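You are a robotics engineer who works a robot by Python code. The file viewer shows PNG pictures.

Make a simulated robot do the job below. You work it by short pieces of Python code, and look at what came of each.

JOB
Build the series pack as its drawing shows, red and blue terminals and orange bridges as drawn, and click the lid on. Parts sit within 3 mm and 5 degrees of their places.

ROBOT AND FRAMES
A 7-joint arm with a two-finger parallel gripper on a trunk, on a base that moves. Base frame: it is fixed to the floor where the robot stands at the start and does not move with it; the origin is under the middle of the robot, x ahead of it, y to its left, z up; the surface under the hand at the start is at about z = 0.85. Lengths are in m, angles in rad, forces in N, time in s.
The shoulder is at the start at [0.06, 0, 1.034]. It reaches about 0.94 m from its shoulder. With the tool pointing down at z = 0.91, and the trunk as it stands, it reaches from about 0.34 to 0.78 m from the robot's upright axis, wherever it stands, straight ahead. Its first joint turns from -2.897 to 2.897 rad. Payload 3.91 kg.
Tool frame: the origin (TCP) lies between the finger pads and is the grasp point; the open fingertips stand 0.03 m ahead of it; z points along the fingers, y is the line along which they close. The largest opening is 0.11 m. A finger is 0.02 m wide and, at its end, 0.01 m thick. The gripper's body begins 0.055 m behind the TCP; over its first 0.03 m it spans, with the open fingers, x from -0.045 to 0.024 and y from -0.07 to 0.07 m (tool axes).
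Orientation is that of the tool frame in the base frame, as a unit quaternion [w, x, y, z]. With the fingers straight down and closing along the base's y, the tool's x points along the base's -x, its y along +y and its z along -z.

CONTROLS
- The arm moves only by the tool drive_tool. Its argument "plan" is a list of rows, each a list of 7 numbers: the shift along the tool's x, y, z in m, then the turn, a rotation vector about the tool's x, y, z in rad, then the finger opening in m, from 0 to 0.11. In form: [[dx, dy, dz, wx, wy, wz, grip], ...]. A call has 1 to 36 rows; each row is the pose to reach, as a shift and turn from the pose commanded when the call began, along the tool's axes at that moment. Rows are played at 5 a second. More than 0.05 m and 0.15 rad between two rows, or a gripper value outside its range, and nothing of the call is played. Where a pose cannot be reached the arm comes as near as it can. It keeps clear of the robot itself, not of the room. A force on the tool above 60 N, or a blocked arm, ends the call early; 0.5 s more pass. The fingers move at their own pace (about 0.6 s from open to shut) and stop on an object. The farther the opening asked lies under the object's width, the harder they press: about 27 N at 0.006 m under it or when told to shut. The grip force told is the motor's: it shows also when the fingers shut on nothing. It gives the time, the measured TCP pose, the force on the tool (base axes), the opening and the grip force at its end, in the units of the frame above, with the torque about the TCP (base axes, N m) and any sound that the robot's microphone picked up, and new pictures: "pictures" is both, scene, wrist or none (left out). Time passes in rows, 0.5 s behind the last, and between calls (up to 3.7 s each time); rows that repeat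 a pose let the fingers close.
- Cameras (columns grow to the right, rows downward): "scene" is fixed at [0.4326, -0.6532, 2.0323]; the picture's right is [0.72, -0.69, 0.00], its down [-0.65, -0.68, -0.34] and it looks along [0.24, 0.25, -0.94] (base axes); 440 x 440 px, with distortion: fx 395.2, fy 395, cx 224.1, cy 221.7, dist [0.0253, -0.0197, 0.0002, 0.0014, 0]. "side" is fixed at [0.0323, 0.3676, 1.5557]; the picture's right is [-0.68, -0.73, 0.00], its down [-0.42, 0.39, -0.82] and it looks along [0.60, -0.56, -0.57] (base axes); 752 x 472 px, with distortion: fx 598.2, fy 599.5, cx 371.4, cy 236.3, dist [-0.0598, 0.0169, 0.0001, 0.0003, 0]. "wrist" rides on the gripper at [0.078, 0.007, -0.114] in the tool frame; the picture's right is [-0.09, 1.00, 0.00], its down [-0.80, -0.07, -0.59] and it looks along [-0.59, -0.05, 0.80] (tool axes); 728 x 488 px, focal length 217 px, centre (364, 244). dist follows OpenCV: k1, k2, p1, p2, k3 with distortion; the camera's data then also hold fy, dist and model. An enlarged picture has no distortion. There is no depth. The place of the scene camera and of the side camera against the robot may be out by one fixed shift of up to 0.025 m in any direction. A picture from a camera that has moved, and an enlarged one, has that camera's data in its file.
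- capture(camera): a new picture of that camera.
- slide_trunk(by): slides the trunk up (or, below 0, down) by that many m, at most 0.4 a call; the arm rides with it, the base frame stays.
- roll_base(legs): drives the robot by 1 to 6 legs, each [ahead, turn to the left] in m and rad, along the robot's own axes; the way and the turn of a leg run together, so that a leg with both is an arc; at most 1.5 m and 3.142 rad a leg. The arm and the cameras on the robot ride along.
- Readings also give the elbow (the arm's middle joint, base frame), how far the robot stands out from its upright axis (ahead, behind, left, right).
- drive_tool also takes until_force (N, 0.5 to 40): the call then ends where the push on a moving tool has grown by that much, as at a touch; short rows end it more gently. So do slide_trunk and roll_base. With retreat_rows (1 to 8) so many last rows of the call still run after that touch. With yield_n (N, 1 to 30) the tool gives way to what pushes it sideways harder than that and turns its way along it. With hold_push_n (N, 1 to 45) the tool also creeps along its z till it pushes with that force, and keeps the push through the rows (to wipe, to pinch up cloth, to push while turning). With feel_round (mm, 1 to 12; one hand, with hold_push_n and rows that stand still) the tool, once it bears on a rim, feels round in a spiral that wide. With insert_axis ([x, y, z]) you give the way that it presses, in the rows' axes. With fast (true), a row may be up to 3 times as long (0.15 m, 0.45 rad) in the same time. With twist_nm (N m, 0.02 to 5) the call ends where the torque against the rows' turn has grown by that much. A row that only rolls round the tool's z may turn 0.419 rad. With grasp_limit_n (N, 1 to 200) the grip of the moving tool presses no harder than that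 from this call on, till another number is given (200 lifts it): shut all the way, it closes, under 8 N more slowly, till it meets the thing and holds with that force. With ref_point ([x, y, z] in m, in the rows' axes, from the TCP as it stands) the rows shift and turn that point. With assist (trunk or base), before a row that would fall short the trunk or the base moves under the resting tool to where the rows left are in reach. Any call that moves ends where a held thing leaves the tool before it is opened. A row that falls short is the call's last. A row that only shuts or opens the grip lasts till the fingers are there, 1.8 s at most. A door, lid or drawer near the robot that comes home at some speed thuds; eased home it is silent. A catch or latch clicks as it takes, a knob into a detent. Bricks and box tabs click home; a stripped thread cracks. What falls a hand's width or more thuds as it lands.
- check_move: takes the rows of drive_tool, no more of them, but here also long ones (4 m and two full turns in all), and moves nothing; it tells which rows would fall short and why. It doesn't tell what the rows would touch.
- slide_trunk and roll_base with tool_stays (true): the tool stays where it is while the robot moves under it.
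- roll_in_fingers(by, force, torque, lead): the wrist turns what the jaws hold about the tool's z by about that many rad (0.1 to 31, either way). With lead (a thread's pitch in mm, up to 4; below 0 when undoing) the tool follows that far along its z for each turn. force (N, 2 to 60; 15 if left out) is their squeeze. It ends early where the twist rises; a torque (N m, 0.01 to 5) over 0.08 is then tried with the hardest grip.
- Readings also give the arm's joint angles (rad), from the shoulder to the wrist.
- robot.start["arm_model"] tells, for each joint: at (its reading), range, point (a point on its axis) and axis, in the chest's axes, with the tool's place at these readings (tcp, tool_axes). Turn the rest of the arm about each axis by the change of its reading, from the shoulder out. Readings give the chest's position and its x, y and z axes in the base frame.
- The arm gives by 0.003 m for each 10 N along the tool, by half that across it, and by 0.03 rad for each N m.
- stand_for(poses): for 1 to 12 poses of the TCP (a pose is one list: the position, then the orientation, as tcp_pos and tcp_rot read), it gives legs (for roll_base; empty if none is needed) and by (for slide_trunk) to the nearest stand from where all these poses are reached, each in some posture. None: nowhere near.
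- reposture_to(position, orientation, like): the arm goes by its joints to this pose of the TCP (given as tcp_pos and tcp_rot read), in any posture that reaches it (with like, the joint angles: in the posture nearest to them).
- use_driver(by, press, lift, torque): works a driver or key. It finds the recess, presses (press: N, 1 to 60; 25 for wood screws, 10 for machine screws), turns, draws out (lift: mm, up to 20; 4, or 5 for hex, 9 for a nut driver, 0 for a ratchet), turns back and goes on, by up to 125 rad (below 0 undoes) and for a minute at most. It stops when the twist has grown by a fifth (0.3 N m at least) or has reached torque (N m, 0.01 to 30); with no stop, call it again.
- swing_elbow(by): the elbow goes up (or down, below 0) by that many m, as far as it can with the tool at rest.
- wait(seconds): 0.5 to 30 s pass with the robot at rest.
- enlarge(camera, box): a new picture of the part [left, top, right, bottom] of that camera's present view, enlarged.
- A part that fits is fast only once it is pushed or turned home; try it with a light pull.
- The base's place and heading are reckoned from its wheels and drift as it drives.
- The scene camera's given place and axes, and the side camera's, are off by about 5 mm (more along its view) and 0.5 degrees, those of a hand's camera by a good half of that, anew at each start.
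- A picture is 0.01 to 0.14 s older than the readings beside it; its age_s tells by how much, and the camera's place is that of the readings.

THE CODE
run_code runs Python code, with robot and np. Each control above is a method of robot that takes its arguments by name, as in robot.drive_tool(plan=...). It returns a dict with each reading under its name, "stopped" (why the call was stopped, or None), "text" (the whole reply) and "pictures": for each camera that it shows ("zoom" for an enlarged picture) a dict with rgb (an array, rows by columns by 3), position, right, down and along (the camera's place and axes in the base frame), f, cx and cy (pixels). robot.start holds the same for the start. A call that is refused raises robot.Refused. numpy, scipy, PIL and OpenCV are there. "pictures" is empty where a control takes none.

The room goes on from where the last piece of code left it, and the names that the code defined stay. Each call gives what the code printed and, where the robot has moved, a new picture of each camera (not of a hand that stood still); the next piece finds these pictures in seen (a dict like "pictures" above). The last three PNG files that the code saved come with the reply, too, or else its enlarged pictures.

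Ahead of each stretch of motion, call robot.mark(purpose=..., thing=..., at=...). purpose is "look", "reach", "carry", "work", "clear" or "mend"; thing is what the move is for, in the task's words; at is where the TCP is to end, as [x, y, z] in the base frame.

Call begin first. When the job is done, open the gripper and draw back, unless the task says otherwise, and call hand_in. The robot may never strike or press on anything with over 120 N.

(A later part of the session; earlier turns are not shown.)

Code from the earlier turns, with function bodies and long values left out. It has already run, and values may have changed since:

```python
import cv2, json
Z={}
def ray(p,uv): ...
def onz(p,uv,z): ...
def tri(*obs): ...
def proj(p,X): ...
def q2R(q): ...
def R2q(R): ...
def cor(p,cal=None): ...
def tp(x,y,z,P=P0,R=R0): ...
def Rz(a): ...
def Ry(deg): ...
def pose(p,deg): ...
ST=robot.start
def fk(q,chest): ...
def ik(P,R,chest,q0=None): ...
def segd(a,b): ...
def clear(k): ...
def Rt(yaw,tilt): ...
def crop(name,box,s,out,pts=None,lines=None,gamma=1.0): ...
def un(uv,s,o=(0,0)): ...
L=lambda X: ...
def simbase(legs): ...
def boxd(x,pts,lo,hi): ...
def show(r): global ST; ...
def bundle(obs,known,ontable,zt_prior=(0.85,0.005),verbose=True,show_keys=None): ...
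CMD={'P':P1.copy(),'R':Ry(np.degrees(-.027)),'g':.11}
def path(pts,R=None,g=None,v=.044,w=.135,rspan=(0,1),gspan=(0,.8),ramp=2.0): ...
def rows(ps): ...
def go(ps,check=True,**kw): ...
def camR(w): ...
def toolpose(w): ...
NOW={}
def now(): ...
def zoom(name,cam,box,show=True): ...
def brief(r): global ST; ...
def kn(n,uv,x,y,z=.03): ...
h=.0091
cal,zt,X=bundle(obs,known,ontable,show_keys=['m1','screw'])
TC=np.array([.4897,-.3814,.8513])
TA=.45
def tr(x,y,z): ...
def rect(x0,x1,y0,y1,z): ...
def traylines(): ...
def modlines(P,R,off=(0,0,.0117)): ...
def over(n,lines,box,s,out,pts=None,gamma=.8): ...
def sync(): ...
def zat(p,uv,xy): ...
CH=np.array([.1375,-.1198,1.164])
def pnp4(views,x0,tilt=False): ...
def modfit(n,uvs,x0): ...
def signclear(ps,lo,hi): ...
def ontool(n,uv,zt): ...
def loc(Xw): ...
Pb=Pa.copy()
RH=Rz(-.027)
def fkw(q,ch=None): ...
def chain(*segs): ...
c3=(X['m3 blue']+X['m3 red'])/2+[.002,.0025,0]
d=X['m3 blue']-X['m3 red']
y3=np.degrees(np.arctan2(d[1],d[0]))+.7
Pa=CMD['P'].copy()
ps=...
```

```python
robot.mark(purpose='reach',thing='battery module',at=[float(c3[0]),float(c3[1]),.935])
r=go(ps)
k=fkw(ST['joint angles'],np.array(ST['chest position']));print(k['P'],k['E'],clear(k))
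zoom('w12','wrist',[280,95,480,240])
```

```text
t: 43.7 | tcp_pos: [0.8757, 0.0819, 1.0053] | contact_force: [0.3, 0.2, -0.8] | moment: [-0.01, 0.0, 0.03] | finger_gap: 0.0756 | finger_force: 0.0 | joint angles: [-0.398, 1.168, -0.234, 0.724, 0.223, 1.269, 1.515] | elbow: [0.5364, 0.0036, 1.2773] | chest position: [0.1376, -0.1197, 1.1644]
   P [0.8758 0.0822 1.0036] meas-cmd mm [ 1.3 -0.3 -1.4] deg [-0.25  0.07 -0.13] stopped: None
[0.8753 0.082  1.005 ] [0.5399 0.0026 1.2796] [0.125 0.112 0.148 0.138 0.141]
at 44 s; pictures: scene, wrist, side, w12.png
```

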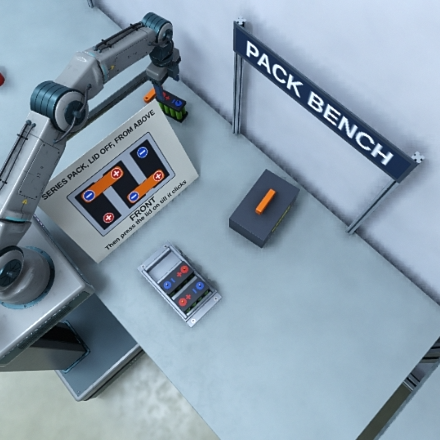

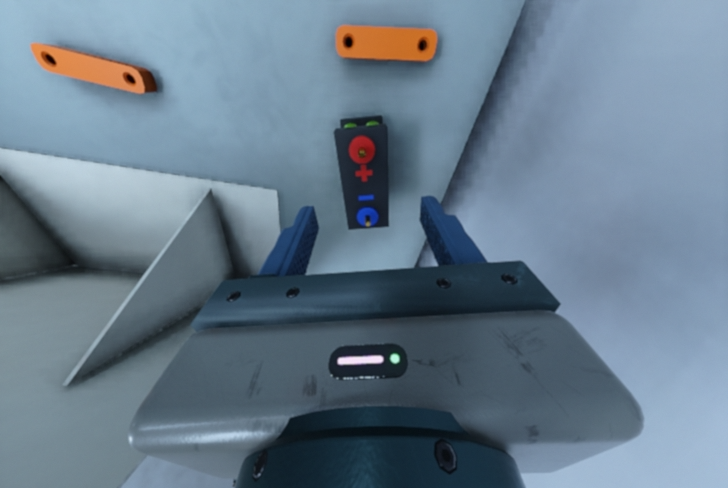

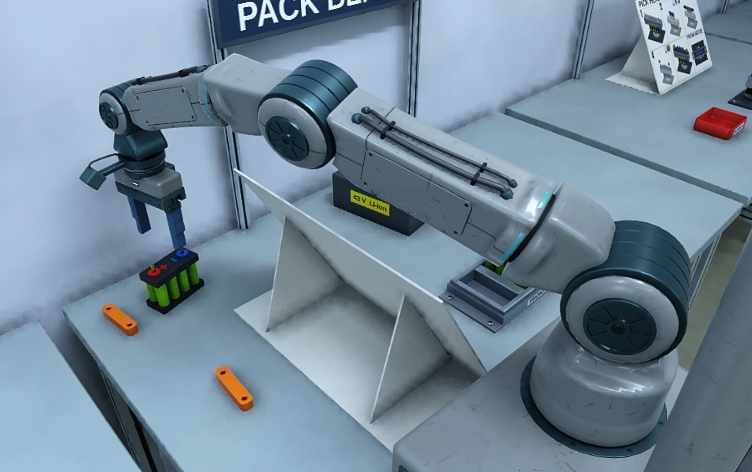

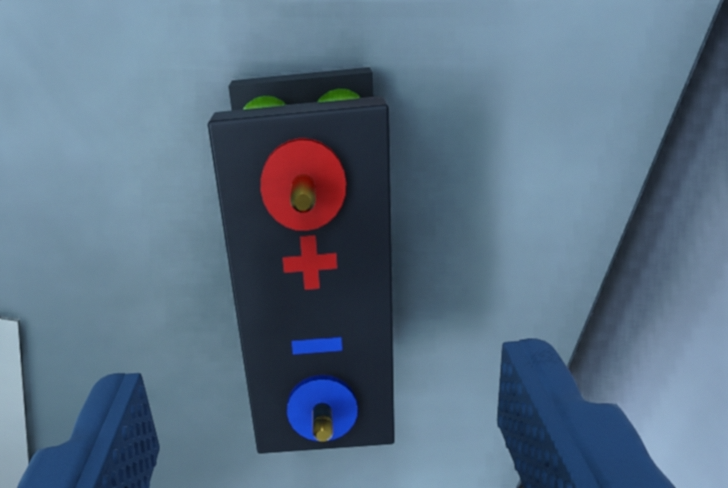

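```python
zoom('w12_b1','wrist',[325,3,447,85])
m3,e=modfit('w12',[(208,123),(389,104),(395,443),(257,453),(303,201),(324,435),(232,80),(370,67)],[.87,.08,.9225,-75]);print(m3,e)
u=np.array([np.cos(np.radians(m3[3])),np.sin(np.radians(m3[3])),0])
G3=m3[:3]-.00085*u+[-.0011,.0004,.0024+.0115+.0015];R=Ry(m3[3]+.15);print(G3)
assert np.linalg.norm(G3[:2]-c3[:2])<.006 and .927<G3[2]<.938
r=go(path([G3],R,.06,v=.025)+[(G3,R,.03)])
k=fkw(ST['joint angles'],np.array(ST['chest position']));print(clear(k))
zoom('w13','wrist',[260,100,480,330])
```

```text
[  0.8744   0.0808   0.919  -75.0432] 0.62
[0.873  0.0821 0.9344]
t: 45.5 | tcp_pos: [0.874, 0.0826, 0.9344] | contact_force: [0.7, -0.1, -0.1] | moment: [0.06, 0.02, -0.03] | finger_gap: 0.0436 | finger_force: 27.6 | joint angles: [-0.396, 1.246, -0.223, 0.766, 0.234, 1.143, 1.506] | elbow: [0.5489, 0.0044, 1.2535] | chest position: [0.1376, -0.1197, 1.1643]
   P [0.8736 0.0829 0.933 ] meas-cmd mm [ 0.5  0.8 -1.4] deg [-0.   -0.14 -0.  ] stopped: None
[0.114 0.101 0.102 0.093 0.138]
at 46 s; pictures: scene, wrist, side, w12_b1.png, w13.png
```

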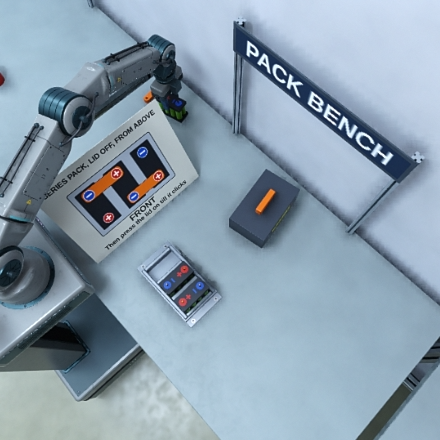

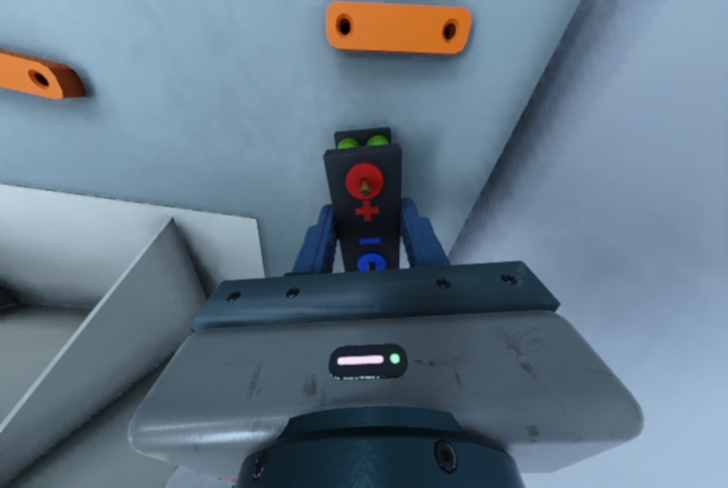

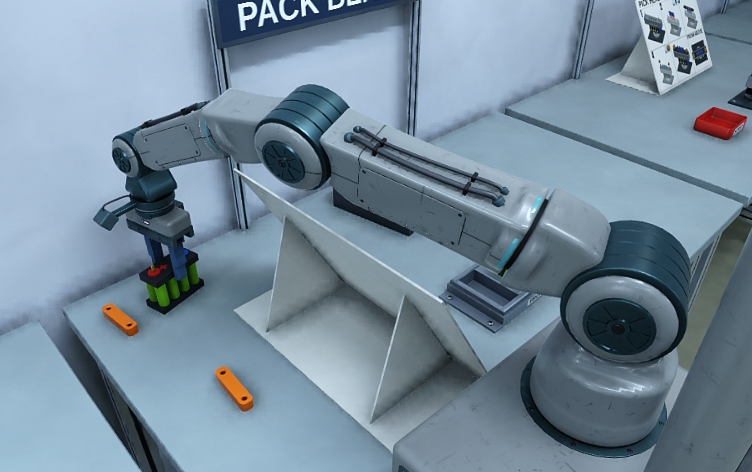

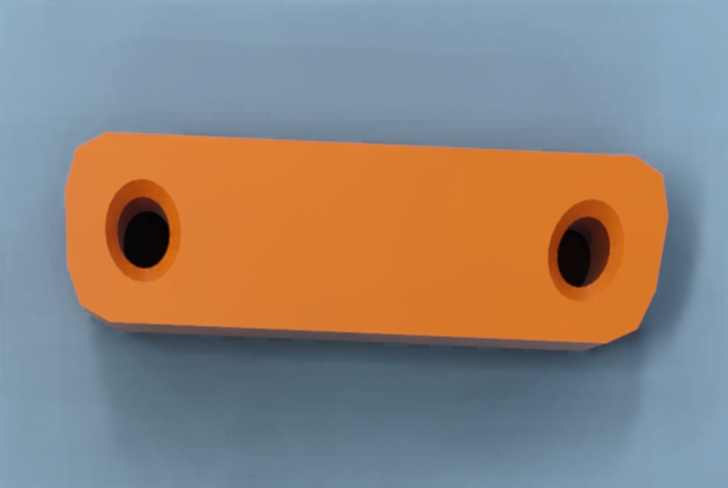

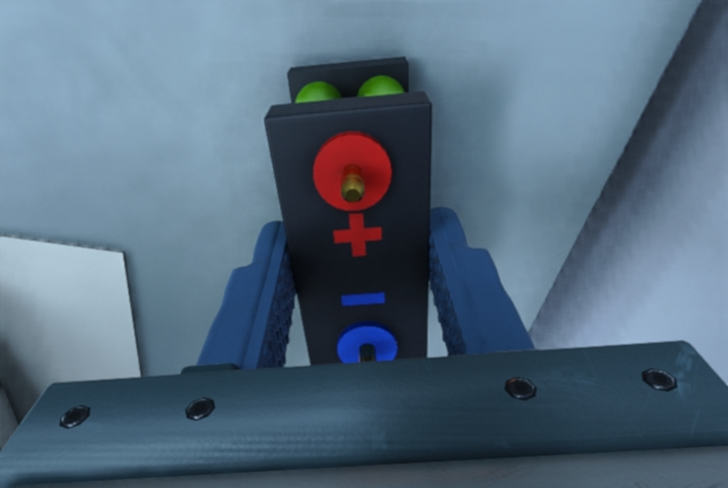

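```python
zoom('w13_b1','wrist',[318,0,480,108],show=False)
Hh=tr(0,.064,.1245)
ps=path([G3+[0,.003,.12],[.77,.12,1.26],[.56,-.11,1.275],np.r_[Hh[:2],1.19],np.r_[Hh[:2],1.05],Hh],Ry(TA+.1),v=.046,rspan=(.12,.8))
sc_=signclear(ps,[-.05,-.04,-.05],[.05,.04,.084]);print(len(ps),sc_,signclear(ps,[-.05,-.07,-.25],[.11,.07,-.055]))
assert sc_>.035
robot.mark(purpose='carry',thing='battery module',at=list(map(float,tr(0,.064,.089))))
r=go(ps)
zoom('w14','wrist',[300,95,422,177],show=False)
crop('w14',[0,0,728,400],2,'a.png',gamma=.6)
```

```text
25 0.053 0.048
t: 51.0 | tcp_pos: [0.4894, -0.3164, 0.9747] | contact_force: [-0.4, -0.3, -4.3] | moment: [0.01, 0.0, 0.03] | finger_gap: 0.0436 | finger_force: 27.1 | joint angles: [0.199, 0.463, -0.417, 2.351, 0.482, 0.408, -1.061] | elbow: [0.3876, -0.1782, 1.489] | chest position: [0.1371, -0.1198, 1.1644]
   P [ 0.4902 -0.3156  0.9755] meas-cmd mm [ 1.   1.8 -0.3] deg [ 0.33 -0.03  0.04] stopped: None
at 51 s; pictures: scene, wrist, side, a.png
```

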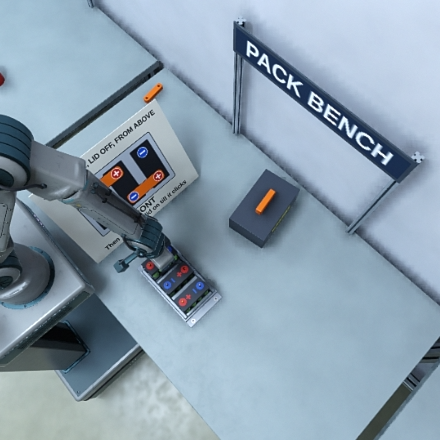

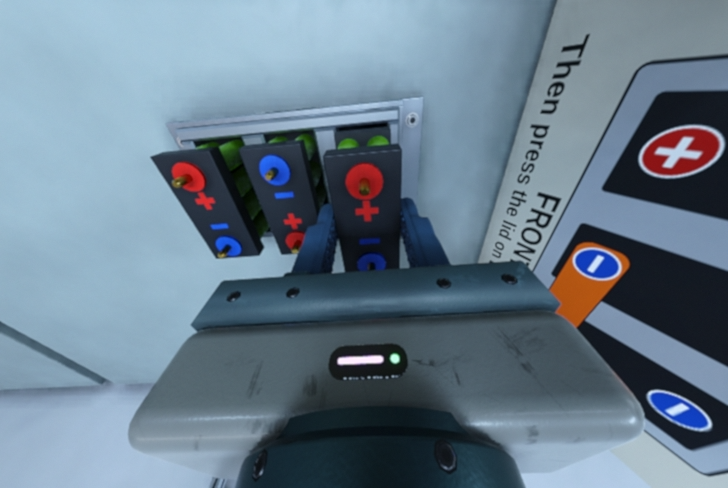

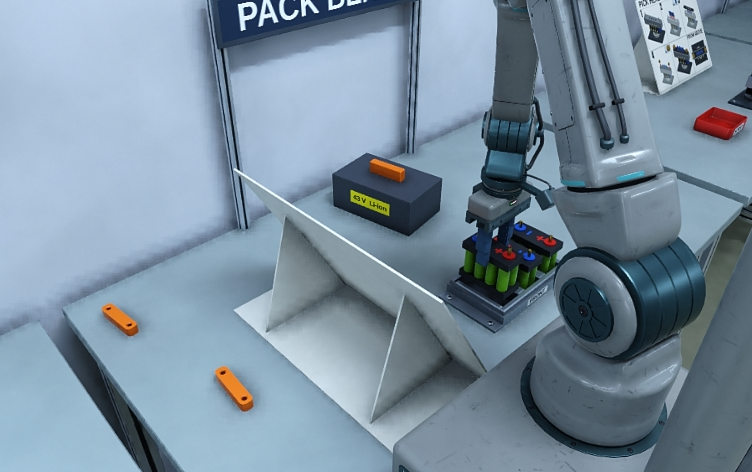

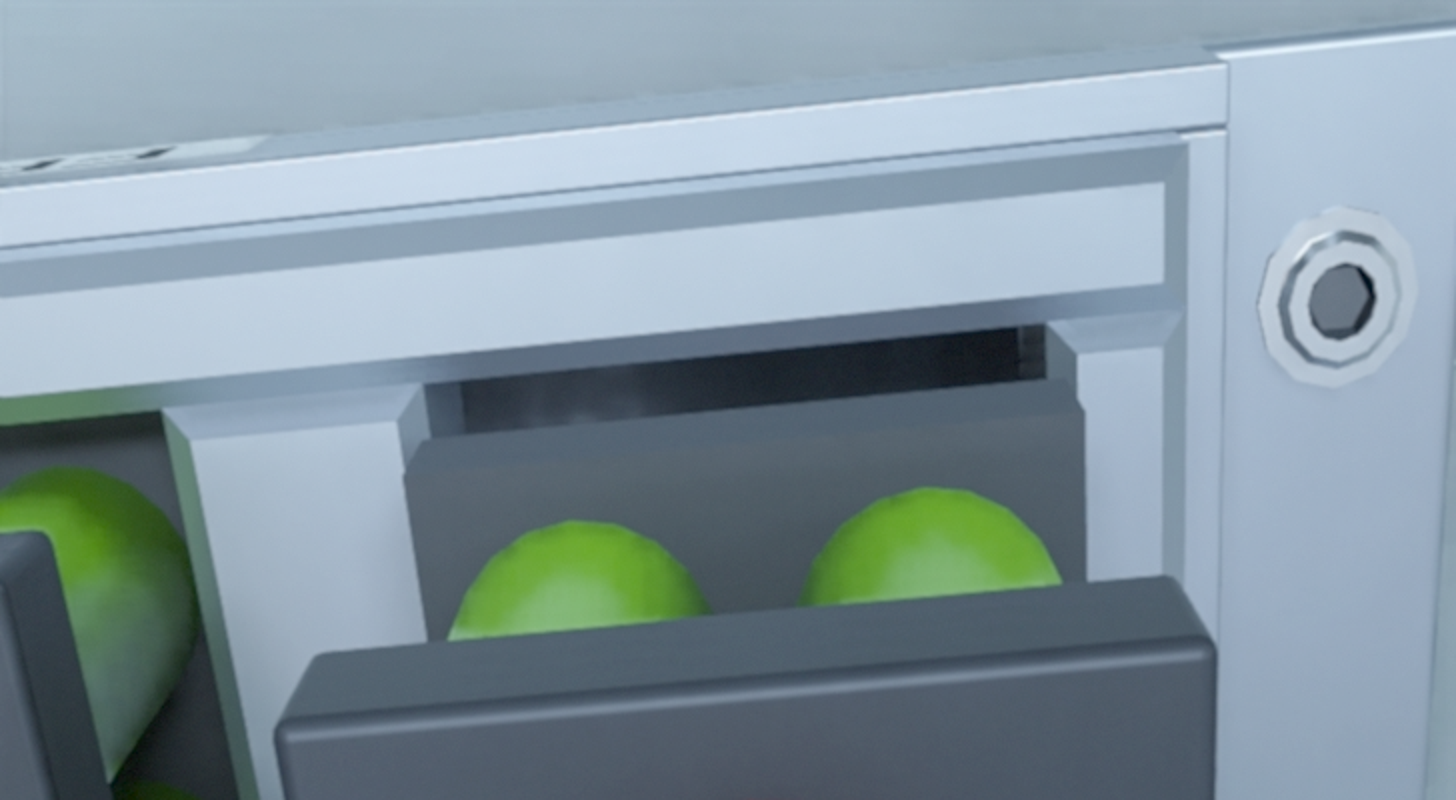

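```python
mo=np.array([loc(ontool('w14',un(u,2),.0826)[1]) for u in [(423,440),(1066,378)]])
po=np.array([loc(onz(cor('w14'),un(u,2),.8795)) for u in [(423,383),(1046,324)]]);print(mo,po)
dx=(po[:,0].mean()+.6-mo[:,0].mean())/1000;dy=(po[:,1].mean()-mo[:,1].mean())/1000;print(dx,dy)
assert abs(dx)<.004 and abs(dy)<.003
Pa=CMD['P']+[dx,dy,-.005];Pb=Pa.copy();Pb[2]=.935
ps=[(Pa,CMD['R'],.03)]+[(Pa+(Pb-Pa)*t,CMD['R'],.03) for t in np.linspace(0,1,9)[1:]]
r=go(ps,until_force=22)
zoom('s15','side',[445,215,574,305],show=False)
over('s15',sum([modlines(tr(0,y,.0772),Ry(TA),(0,0,0))[:4] for y in(-.064,0,.064)],[]),[0,0,752,472],2,'b.png',gamma=.6)
```

```text
[[-45.71  44.54  41.46]
 [-45.69  87.86  41.71]] [[-47.26  43.49  28.2 ]
 [-47.09  87.85  28.2 ]]
-0.0008749999999999929 -0.0005300000000000012
t: 53.0 | tcp_pos: [0.4871, -0.3181, 0.94] | contact_force: [-0.7, 0.3, 14.4] | moment: [0.09, 0.2, -0.03] | finger_gap: 0.0436 | finger_force: 26.9 | joint angles: [0.302, 0.555, -0.304, 2.347, 0.559, 0.307, -1.138] | elbow: [0.4094, -0.2057, 1.4717] | chest position: [0.1372, -0.1186, 1.164]
   P [ 0.4884 -0.3186  0.9393] meas-cmd mm [ 0.1 -0.7  4.3] deg [ 0.26 -0.06 -0.  ] stopped: None
at 53 s; pictures: scene, wrist, side, b.png
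```

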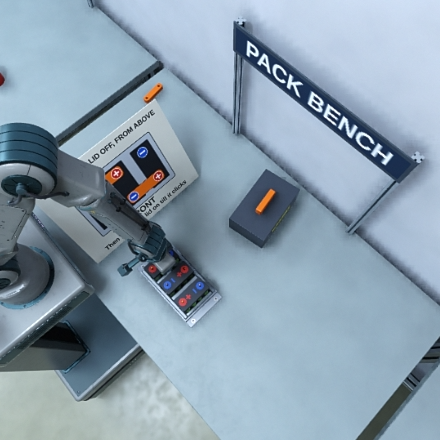

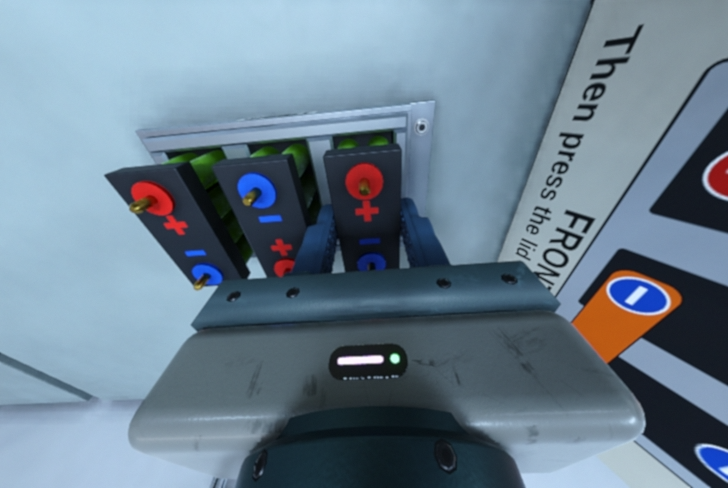

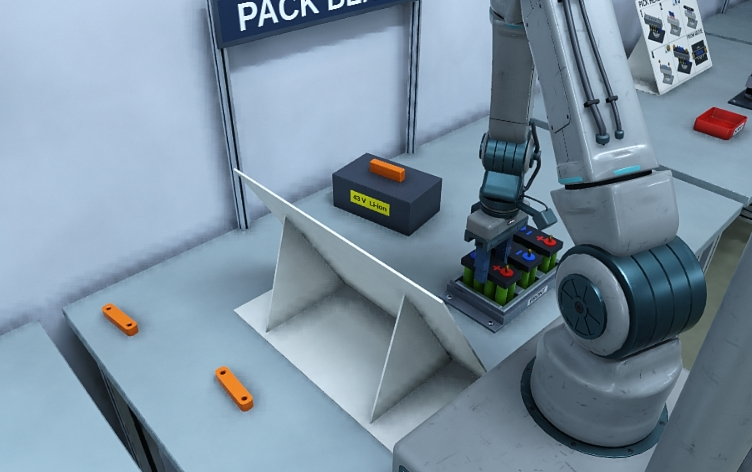

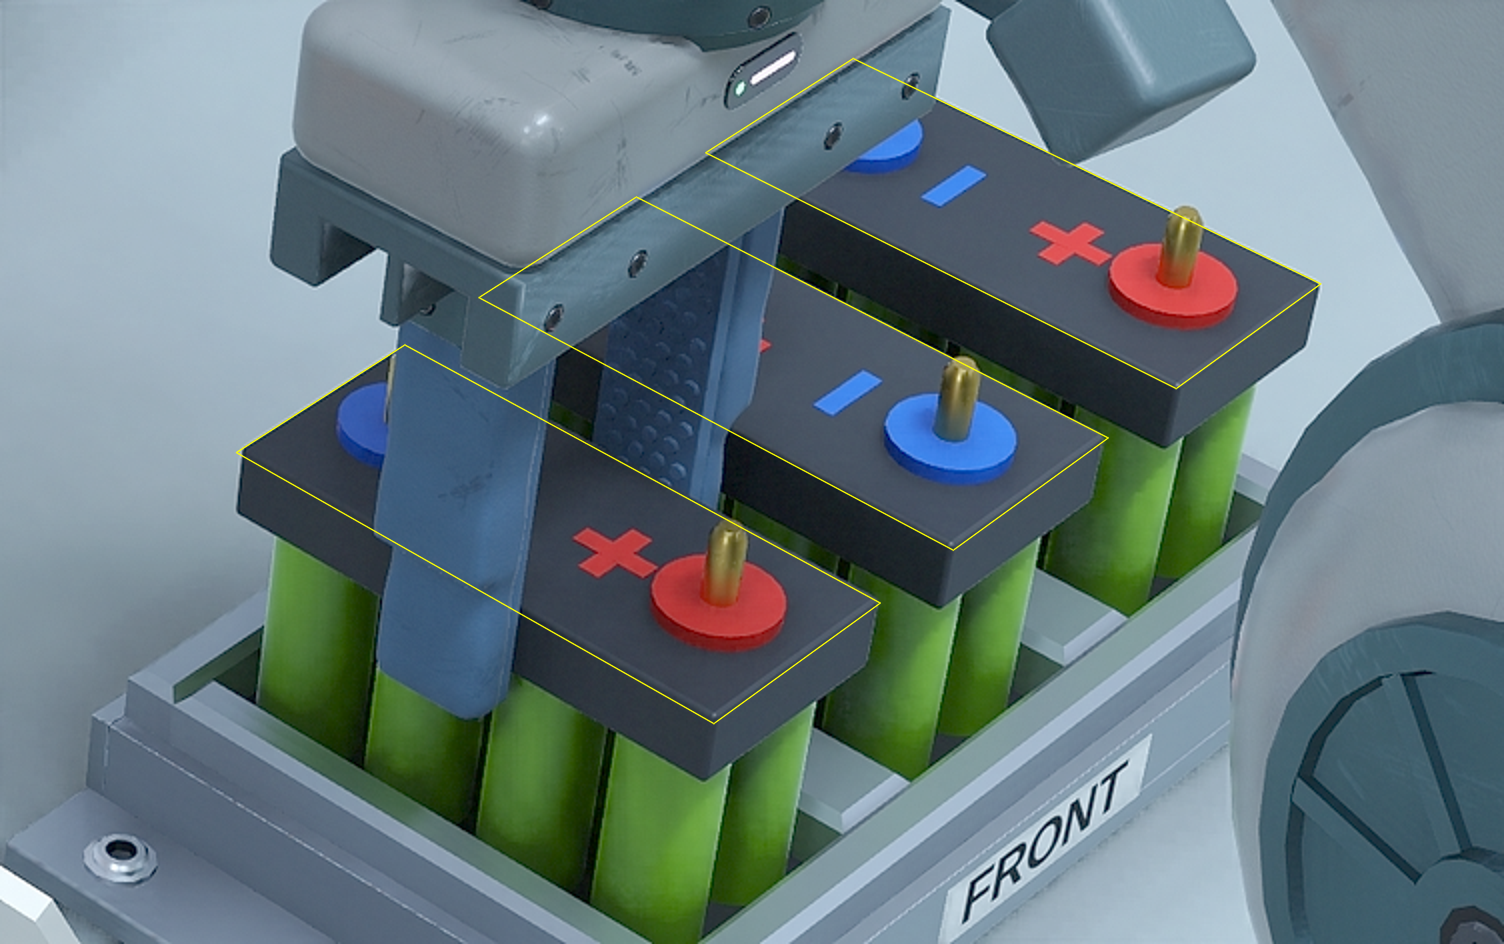

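```python
Pa=CMD['P'].copy();Pa[2]=.939
B2=np.array([.6143,.1235,.925]);yb2=-2.6
ps=chain([(Pa,CMD['R'],.03),(Pa,CMD['R'],.052)],lambda:path([Pa+[0,0,.17],[.52,-.14,1.205],[.60,.11,1.205],np.r_[B2[:2],1.05],B2],Ry(yb2),.045,v=.046,rspan=(.1,.8),gspan=(.2,.6)))
sc_=signclear(ps,[-.012,-.045,-.06],[.012,.045,.03]);sd_=signclear(ps,[-.05,-.07,-.25],[.11,.07,-.055]);print(len(ps),sc_,sd_)
assert min(sc_,sd_)>.035
robot.mark(purpose='clear',thing='battery module',at=list(map(float,Pa)))
r=go(ps[:2])
assert r['finger_gap']>.049
robot.mark(purpose='reach',thing='orange bridge',at=[.6143,.1235,.882])
r=go(ps[2:])
zoom('w16','wrist',[290,120,450,240])
zoom('s16','side',[180,325,305,420])
zoom('s16_pack','side',[445,215,574,305],show=False);zoom('pack','scene',[135,235,225,325])
```

```text
23 0.058 0.063
t: 53.7 | tcp_pos: [0.4884, -0.3174, 0.9391] | contact_force: [0.1, 0.9, 0.3] | moment: [0.01, 0.0, 0.03] | finger_gap: 0.0518 | finger_force: 0.0 | joint angles: [0.304, 0.553, -0.3, 2.349, 0.559, 0.304, -1.138] | elbow: [0.4096, -0.207, 1.4667] | chest position: [0.1376, -0.1192, 1.1642]
   P [ 0.4885 -0.3182  0.9374] meas-cmd mm [ 0.2 -0.3 -1.6] deg [ 0.28 -0.02  0.05] stopped: None
t: 58.3 | tcp_pos: [0.6155, 0.1246, 0.9241] | contact_force: [-0.1, 0.1, 1.0] | moment: [0.0, 0.0, 0.02] | finger_gap: 0.0457 | finger_force: 0.1 | joint angles: [-0.625, 0.744, -0.084, 1.906, 0.112, 0.497, 0.489] | elbow: [0.4352, 0.0365, 1.4173] | chest position: [0.1379, -0.1191, 1.1643]
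   P [0.6141 0.1256 0.9224] meas-cmd mm [-0.2  2.1 -2.6] deg [-0.24 -0.03 -0.14] stopped: None
at 58 s; pictures: scene, wrist, side, w16.png, s16.png, pack.png
```

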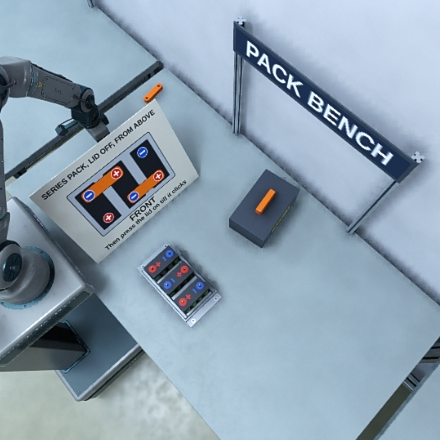

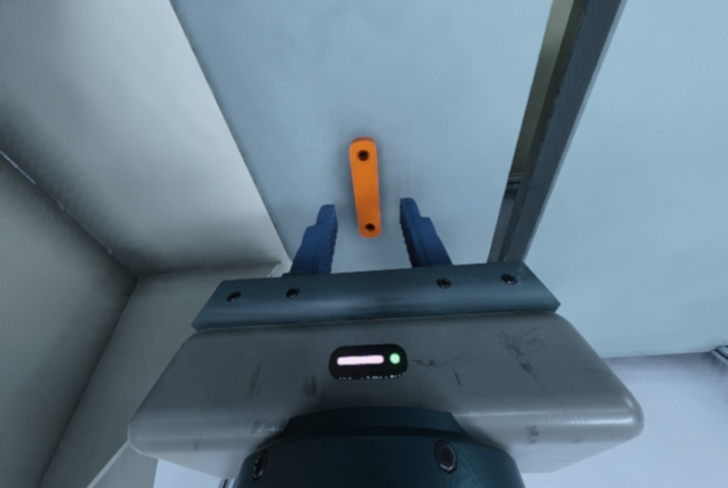

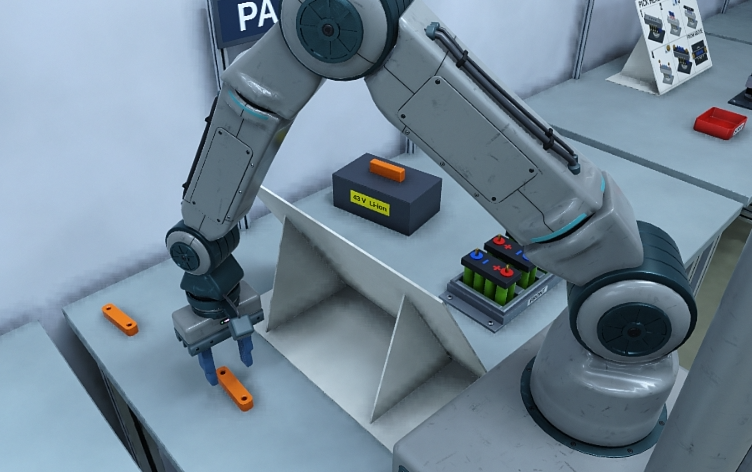

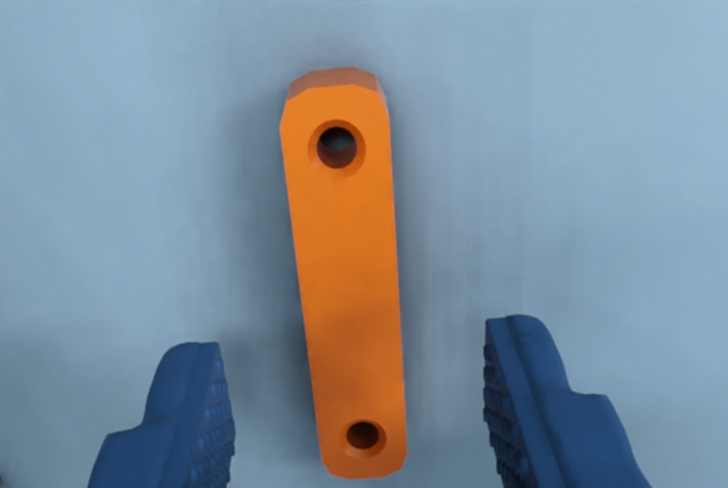

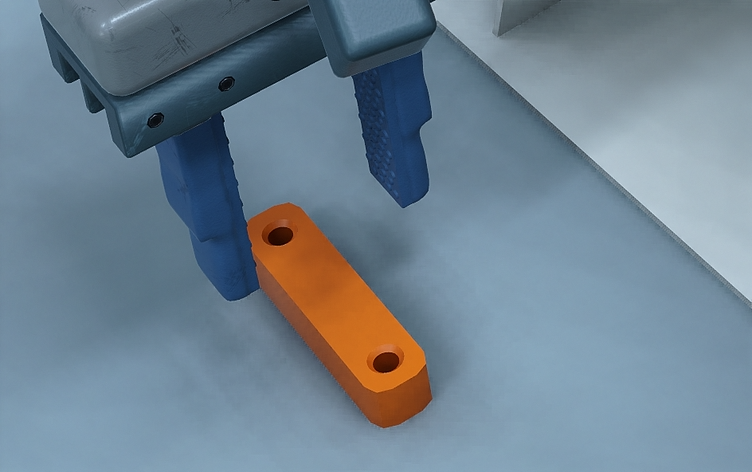

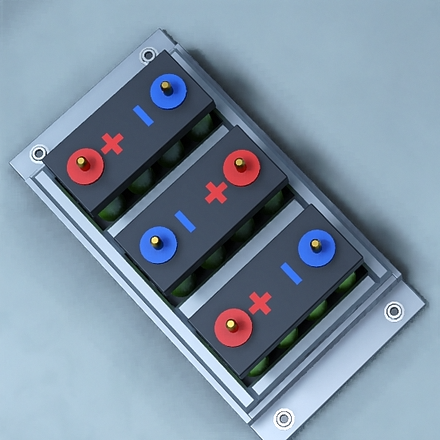

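```python
hw=[(336.5,148),(363,439)];hs=[(280,232),(385.5,358.5)]
for z in(.861,.863,.865):
    b=[onz(cor('w16'),u,z) for u in hw];d=b[1]-b[0];print(z,np.mean(b,0),np.linalg.norm(d),np.degrees(np.arctan2(d[1],d[0])))
print([tri((cor('w16'),a),(cor('s16'),b)) for a,b in zip(hw,hs[::-1])])
print([tri((cor('w16'),a),(cor('w8_b2'),b)) for a,b in zip(hw,[(186,212.5),(517.5,274)])])
print(proj(cor('s16'),[tp(sx*h,-.0228,.03,NOW['P'],NOW['R']) for sx in(1,-1)]))
print(tri((cor('w16'),(217,343)),(cor('s16'),(404,208))),tp(h,-.0228,.03,NOW['P'],NOW['R']))
for u in [(84.5,166),(168.5,92),(158,245),(241,167.5),(233,327),(316,247.5)]:print(loc(onz(cor('pack'),u,.9315)))
```

```text
0.861 [0.6148 0.125  0.861 ] 0.06484199331958626 -2.499209964211125
0.863 [0.6139 0.1251 0.863 ] 0.06408928227649122 -2.499209964211121
0.865 [0.613  0.1252 0.865 ] 0.06333657123339638 -2.499209964211134
[(array([0.5794, 0.1256, 0.8698]), [np.float64(1.4), np.float64(1.4)]), (array([0.6368, 0.1242, 0.8764]), [np.float64(0.5), np.float64(0.5)])]
[(array([0.5823, 0.1258, 0.8632]), [np.float64(0.8), np.float64(0.8)]), (array([0.6461, 0.1231, 0.8635]), [np.float64(0.8), np.float64(0.8)])]
[[390.5914 219.4084]
 [359.8638 184.413 ]]
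(array([0.5996, 0.1024, 0.8998]), [np.float64(1.8), np.float64(1.8)]) [0.6039 0.1031 0.8925]
[-31.82  62.97  80.2 ]
[31.85 62.19 80.2 ]
[-31.73  -0.79  80.2 ]
[31.98 -0.47 80.2 ]
[-32.16 -64.57  80.2 ]
[ 31.37 -64.27  80.2 ]
at 58 s; pictures: none, as the robot has not moved
```

```python
GB=np.array([.6141,.1239,.8833]);R=Ry(-2.4)
r=go(path([GB],R,.036,v=.02)+[(GB,R,.012)])
zoom('w17','wrist',[290,140,450,280])
zoom('s17','side',[180,335,305,420])
```

```text
t: 60.1 | tcp_pos: [0.615, 0.1255, 0.8832] | contact_force: [-0.4, 0.4, 0.1] | moment: [0.03, -0.04, -0.01] | finger_gap: 0.0193 | finger_force: 21.2 | joint angles: [-0.614, 0.833, -0.068, 1.888, 0.115, 0.426, 0.475] | elbow: [0.4576, 0.0485, 1.393] | chest position: [0.1378, -0.1191, 1.1643]
   P [0.6144 0.1247 0.8828] meas-cmd mm [ 0.3  0.8 -0.5] deg [-0.34  0.13  0.18] stopped: None
at 60 s; pictures: scene, wrist, side, w17.png, s17.png
```

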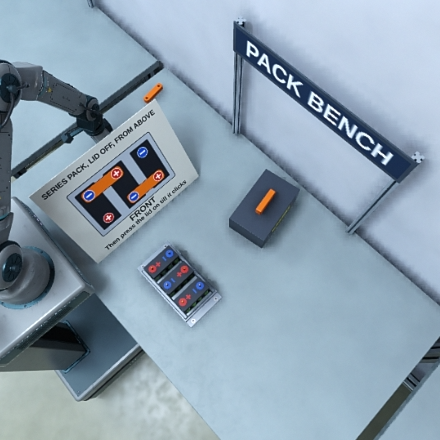

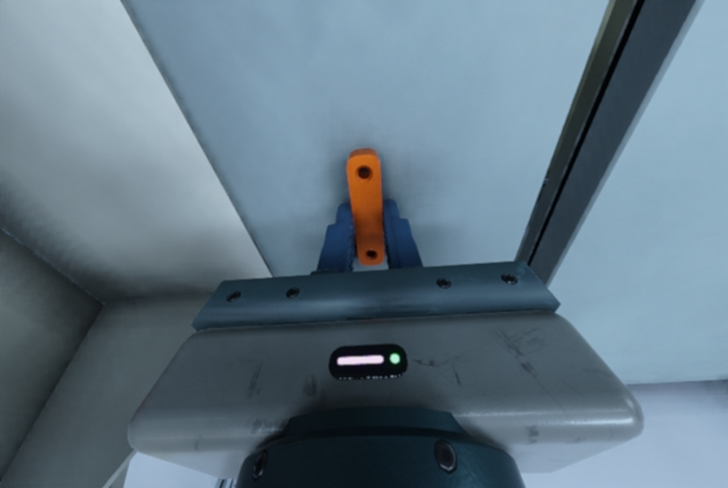

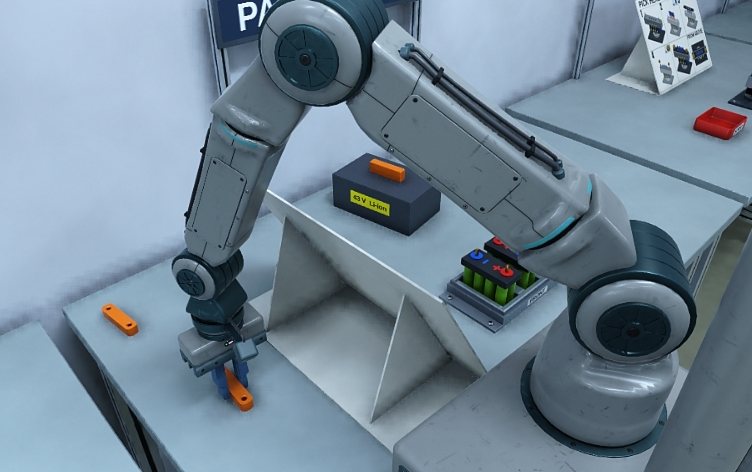

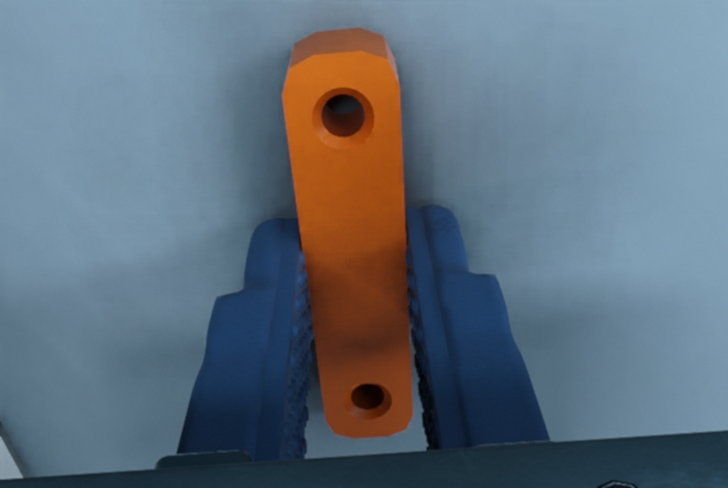

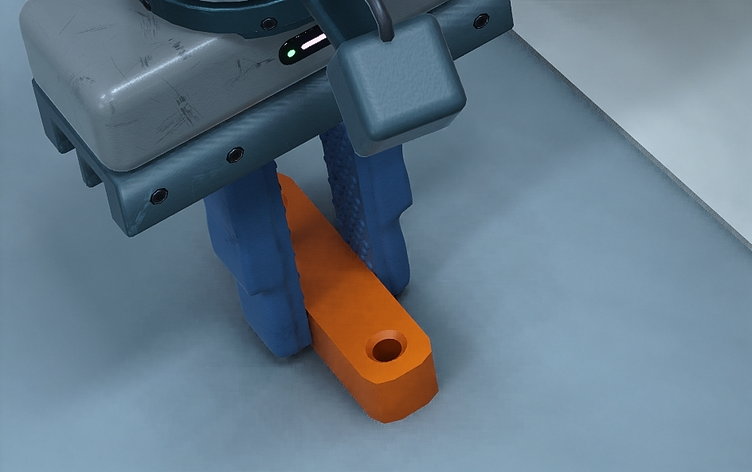

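```python
for zt_ in(.0185,.0195,.0205):
    a=[ontool('w17',u,zt_)[0] for u in [(343.5,118),(368.5,401)]];print(a,np.linalg.norm(a[0]-a[1]))
Hh=tr(-.0317,-.0318,.136)
ps=path([GB+[0,0,.2],[.60,.11,1.21],[.50,-.15,1.21],np.r_[Hh[:2],1.12],Hh],Ry(TA-90),0.0,v=.046,rspan=(.2,.85),gspan=(0,.01))
sc_=signclear(ps,[-.045,-.03,-.06],[.045,.03,.035]);sd_=signclear(ps,[-.05,-.07,-.25],[.11,.07,-.055]);print(len(ps),sc_,sd_)
assert min(sc_,sd_)>.035
robot.mark(purpose='carry',thing='orange bridge',at=list(map(float,tr(-.032,-.032,.114))))
r=go(ps)
zoom('w18','wrist',[270,120,470,280])
zoom('s18','side',[490,205,574,275])
zoom('c18','scene',[140,255,214,329])
```

```text
[array([0.0329, 0.0002, 0.0185]), array([-0.0306,  0.0002,  0.0185])] 0.06353760385782059
[array([0.0325, 0.0002, 0.0195]), array([-0.0315,  0.0001,  0.0195])] 0.06402833405594448
[array([0.0322, 0.0002, 0.0205]), array([-0.0323,  0.0001,  0.0205])] 0.06451906425406838
23 0.059 0.065
t: 65.1 | tcp_pos: [0.4567, -0.4122, 0.9848] | contact_force: [0.4, -0.1, -1.0] | moment: [0.02, 0.01, 0.01] | finger_gap: 0.0194 | finger_force: 21.6 | joint angles: [0.309, 0.536, -0.595, 2.229, 0.592, 0.531, 0.171] | elbow: [0.3987, -0.2152, 1.4722] | chest position: [0.1379, -0.1194, 1.1641]
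   P [ 0.458  -0.4116  0.9829] meas-cmd mm [-0.2  1.9 -4.4] deg [-0.26  0.09  0.22] stopped: None
at 65 s; pictures: scene, wrist, side, w18.png, s18.png, c18.png
```

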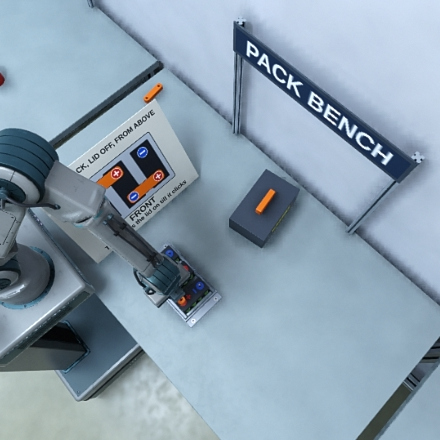

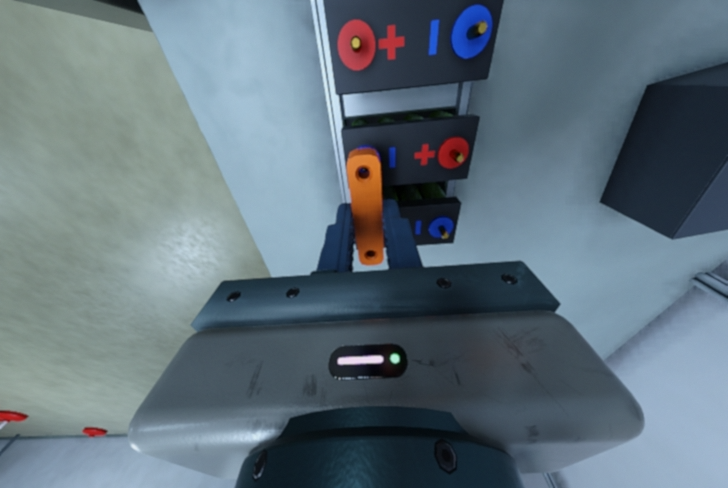

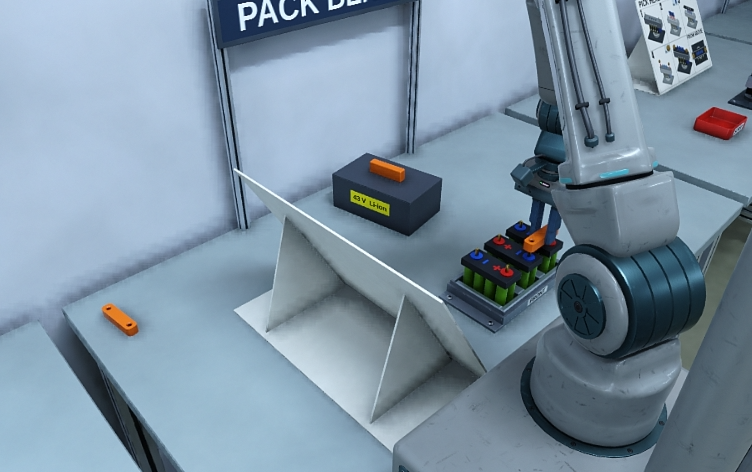

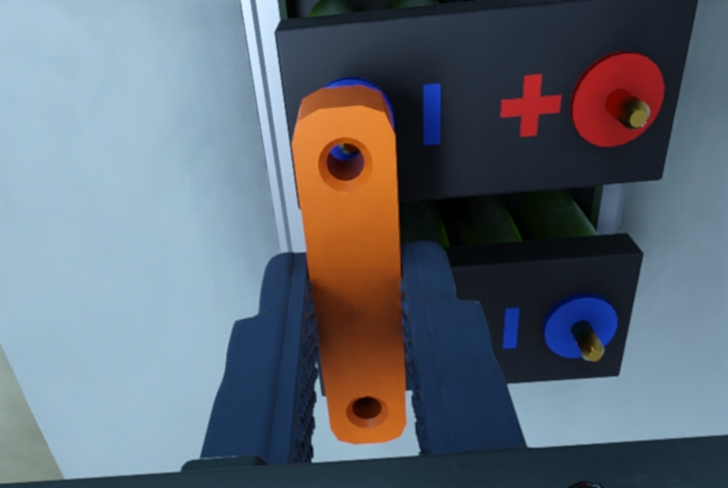

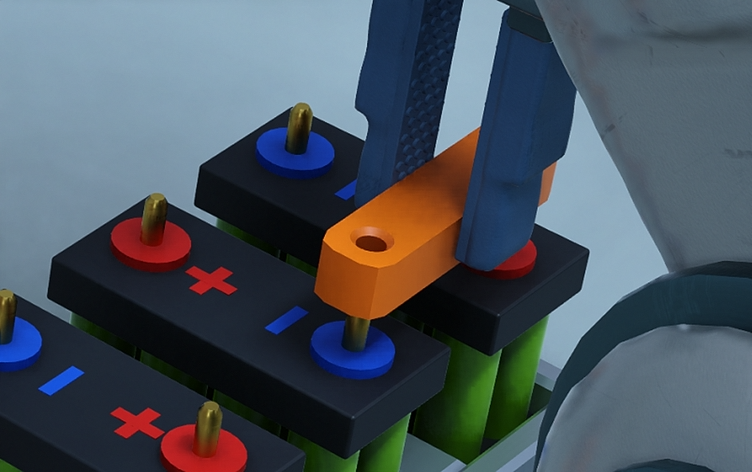

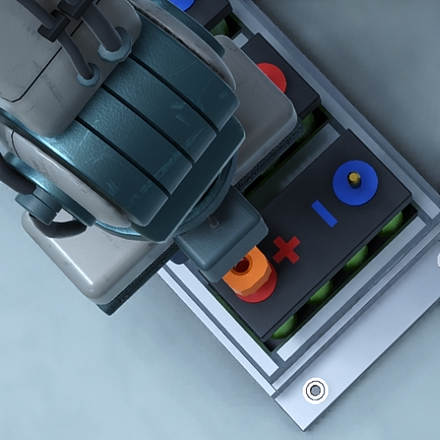

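```python
zoom('w18b','wrist',[240,0,600,255])
def discs(n,minA=150):
    im=Z[n]['rgb'].astype(int);r_,g_,b_=im[...,0],im[...,1],im[...,2];out=[]
    for col,m in (('red',(r_>70)&(r_>2.2*g_)&(r_>1.8*b_)&(g_<b_+12)),('blue',(b_>95)&(b_>1.9*g_)&(b_>3*r_))):
        cs,_=cv2.findContours(cv2.morphologyEx(m.astype(np.uint8),cv2.MORPH_OPEN,np.ones((3,3))),cv2.RETR_EXTERNAL,cv2.CHAIN_APPROX_NONE)
        for c in cs:
            hl=cv2.convexHull(c)
            if cv2.contourArea(hl)>minA and len(hl)>14:
                e=cv2.fitEllipse(hl);out.append((col,np.round(e[0],1),np.round(e[1],1)))
    return out
for d in discs('w18b'):print(d,loc(onz(cor('w18b'),d[1],.930)))
print([loc(ontool('w18',u,.0195)[1]) for u in [(345.5,164.5),(367.5,412)]],[ontool('w18',u,.0195)[0] for u in [(345.5,164.5),(367.5,412)]])
print([loc(onz(cor('w18'),u,.9455)) for u in [(638,118),(594,355)]])
for d in discs('pack'):print(d,loc(onz(cor('pack'),d[1],.930)))
```

```text
('red', array([427. , 291.5]), array([52.6, 65.6])) [31.93  1.1  78.7 ]
('red', array([243.2,  85.8]), array([70.6, 95. ])) [-30.7   63.59  78.7 ]
('blue', array([404. , 434.7]), array([35.7, 47.8])) [ 31.51 -62.57  78.7 ]
('blue', array([389.4,  70.6]), array([21.6, 77.8])) [11.43 63.27 78.7 ]
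('blue', array([462.4,  59.7]), array([ 72.7, 107.2])) [31.83 63.8  78.7 ]
[array([-31.99,   2.48, 111.92]), array([-31.78, -61.53, 112.21])] [array([0.0325, 0.0001, 0.0195]), array([-0.0315,  0.    ,  0.0195])]
[array([31.4 ,  1.07, 94.2 ]), array([ 30.73, -61.68,  94.2 ])]
('red', array([232.9, 327.2]), array([34.6, 36.7])) [-32.24 -64.33  78.7 ]
('red', array([241.4, 167.8]), array([35.3, 37.1])) [32.15 -0.4  78.7 ]
('red', array([ 85.1, 166.4]), array([34.3, 36.7])) [-31.69  63.    78.7 ]
('blue', array([316.6, 247.7]), array([33.9, 36. ])) [ 31.66 -64.31  78.7 ]
('blue', array([157.9, 244.4]), array([32.8, 34.6])) [-31.51  -0.13  78.7 ]
('blue', array([168.3,  91.6]), array([33.6, 35.8])) [32.05 62.9  78.7 ]
at 65 s; pictures: w18b.png
```

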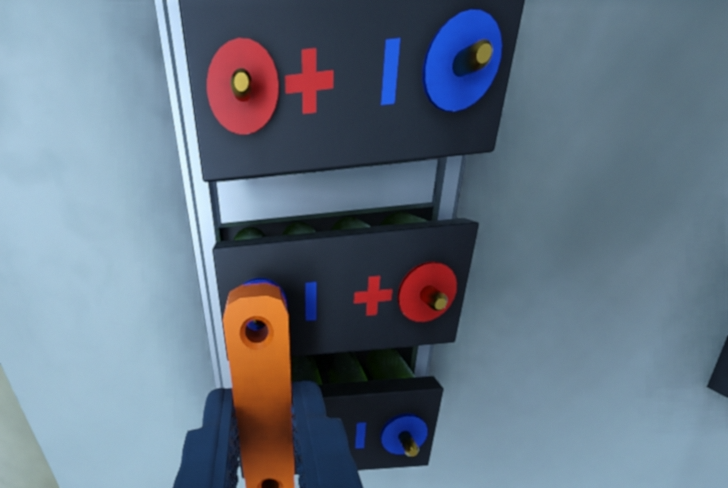

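```python
crop('s18',[250,170,560,400],4,'a.png',gamma=.7);crop('c18',[200,220,320,340],6,'b.png',gamma=.7)
zoom('w18c','wrist',[335,135,400,195],show=False);crop('w18c',[100,0,628,488],2,'c.png',gamma=.7)
for z in(.9633,.965,.967):
    print(z,loc(onz(cor('s18'),(371.5,238.5),z)),loc(onz(cor('c18'),(241,265),z)))
print(loc(onz(cor('s18'),(353,346),.9315)),loc(onz(cor('s18'),(151,240),.9315)),loc(onz(cor('s18'),(296,149),.9315)))
for a,b in [((151,240),(241,167.5)),((296,149),(316,247.5)),((353,346),(158,245))]:print(loc(tri((cor('s18'),a),(cor('pack'),b))[0]))
```

```text
0.9633 [-30.05  -2.47 112.  ] [-32.83 -62.03 112.  ]
0.965 [-31.26  -0.26 113.7 ] [-32.88 -62.36 113.7 ]
0.967 [-32.69   2.35 115.7 ] [-32.92 -62.75 115.7 ]
[-31.71  -0.25  80.2 ] [32.32 -0.66 80.2 ] [ 31.4  -64.69  80.2 ]
[32.06 -0.47 80.38]
[ 31.28 -64.35  80.45]
[-31.62  -0.67  79.89]
at 65 s; pictures: a.png, b.png, c.png
```

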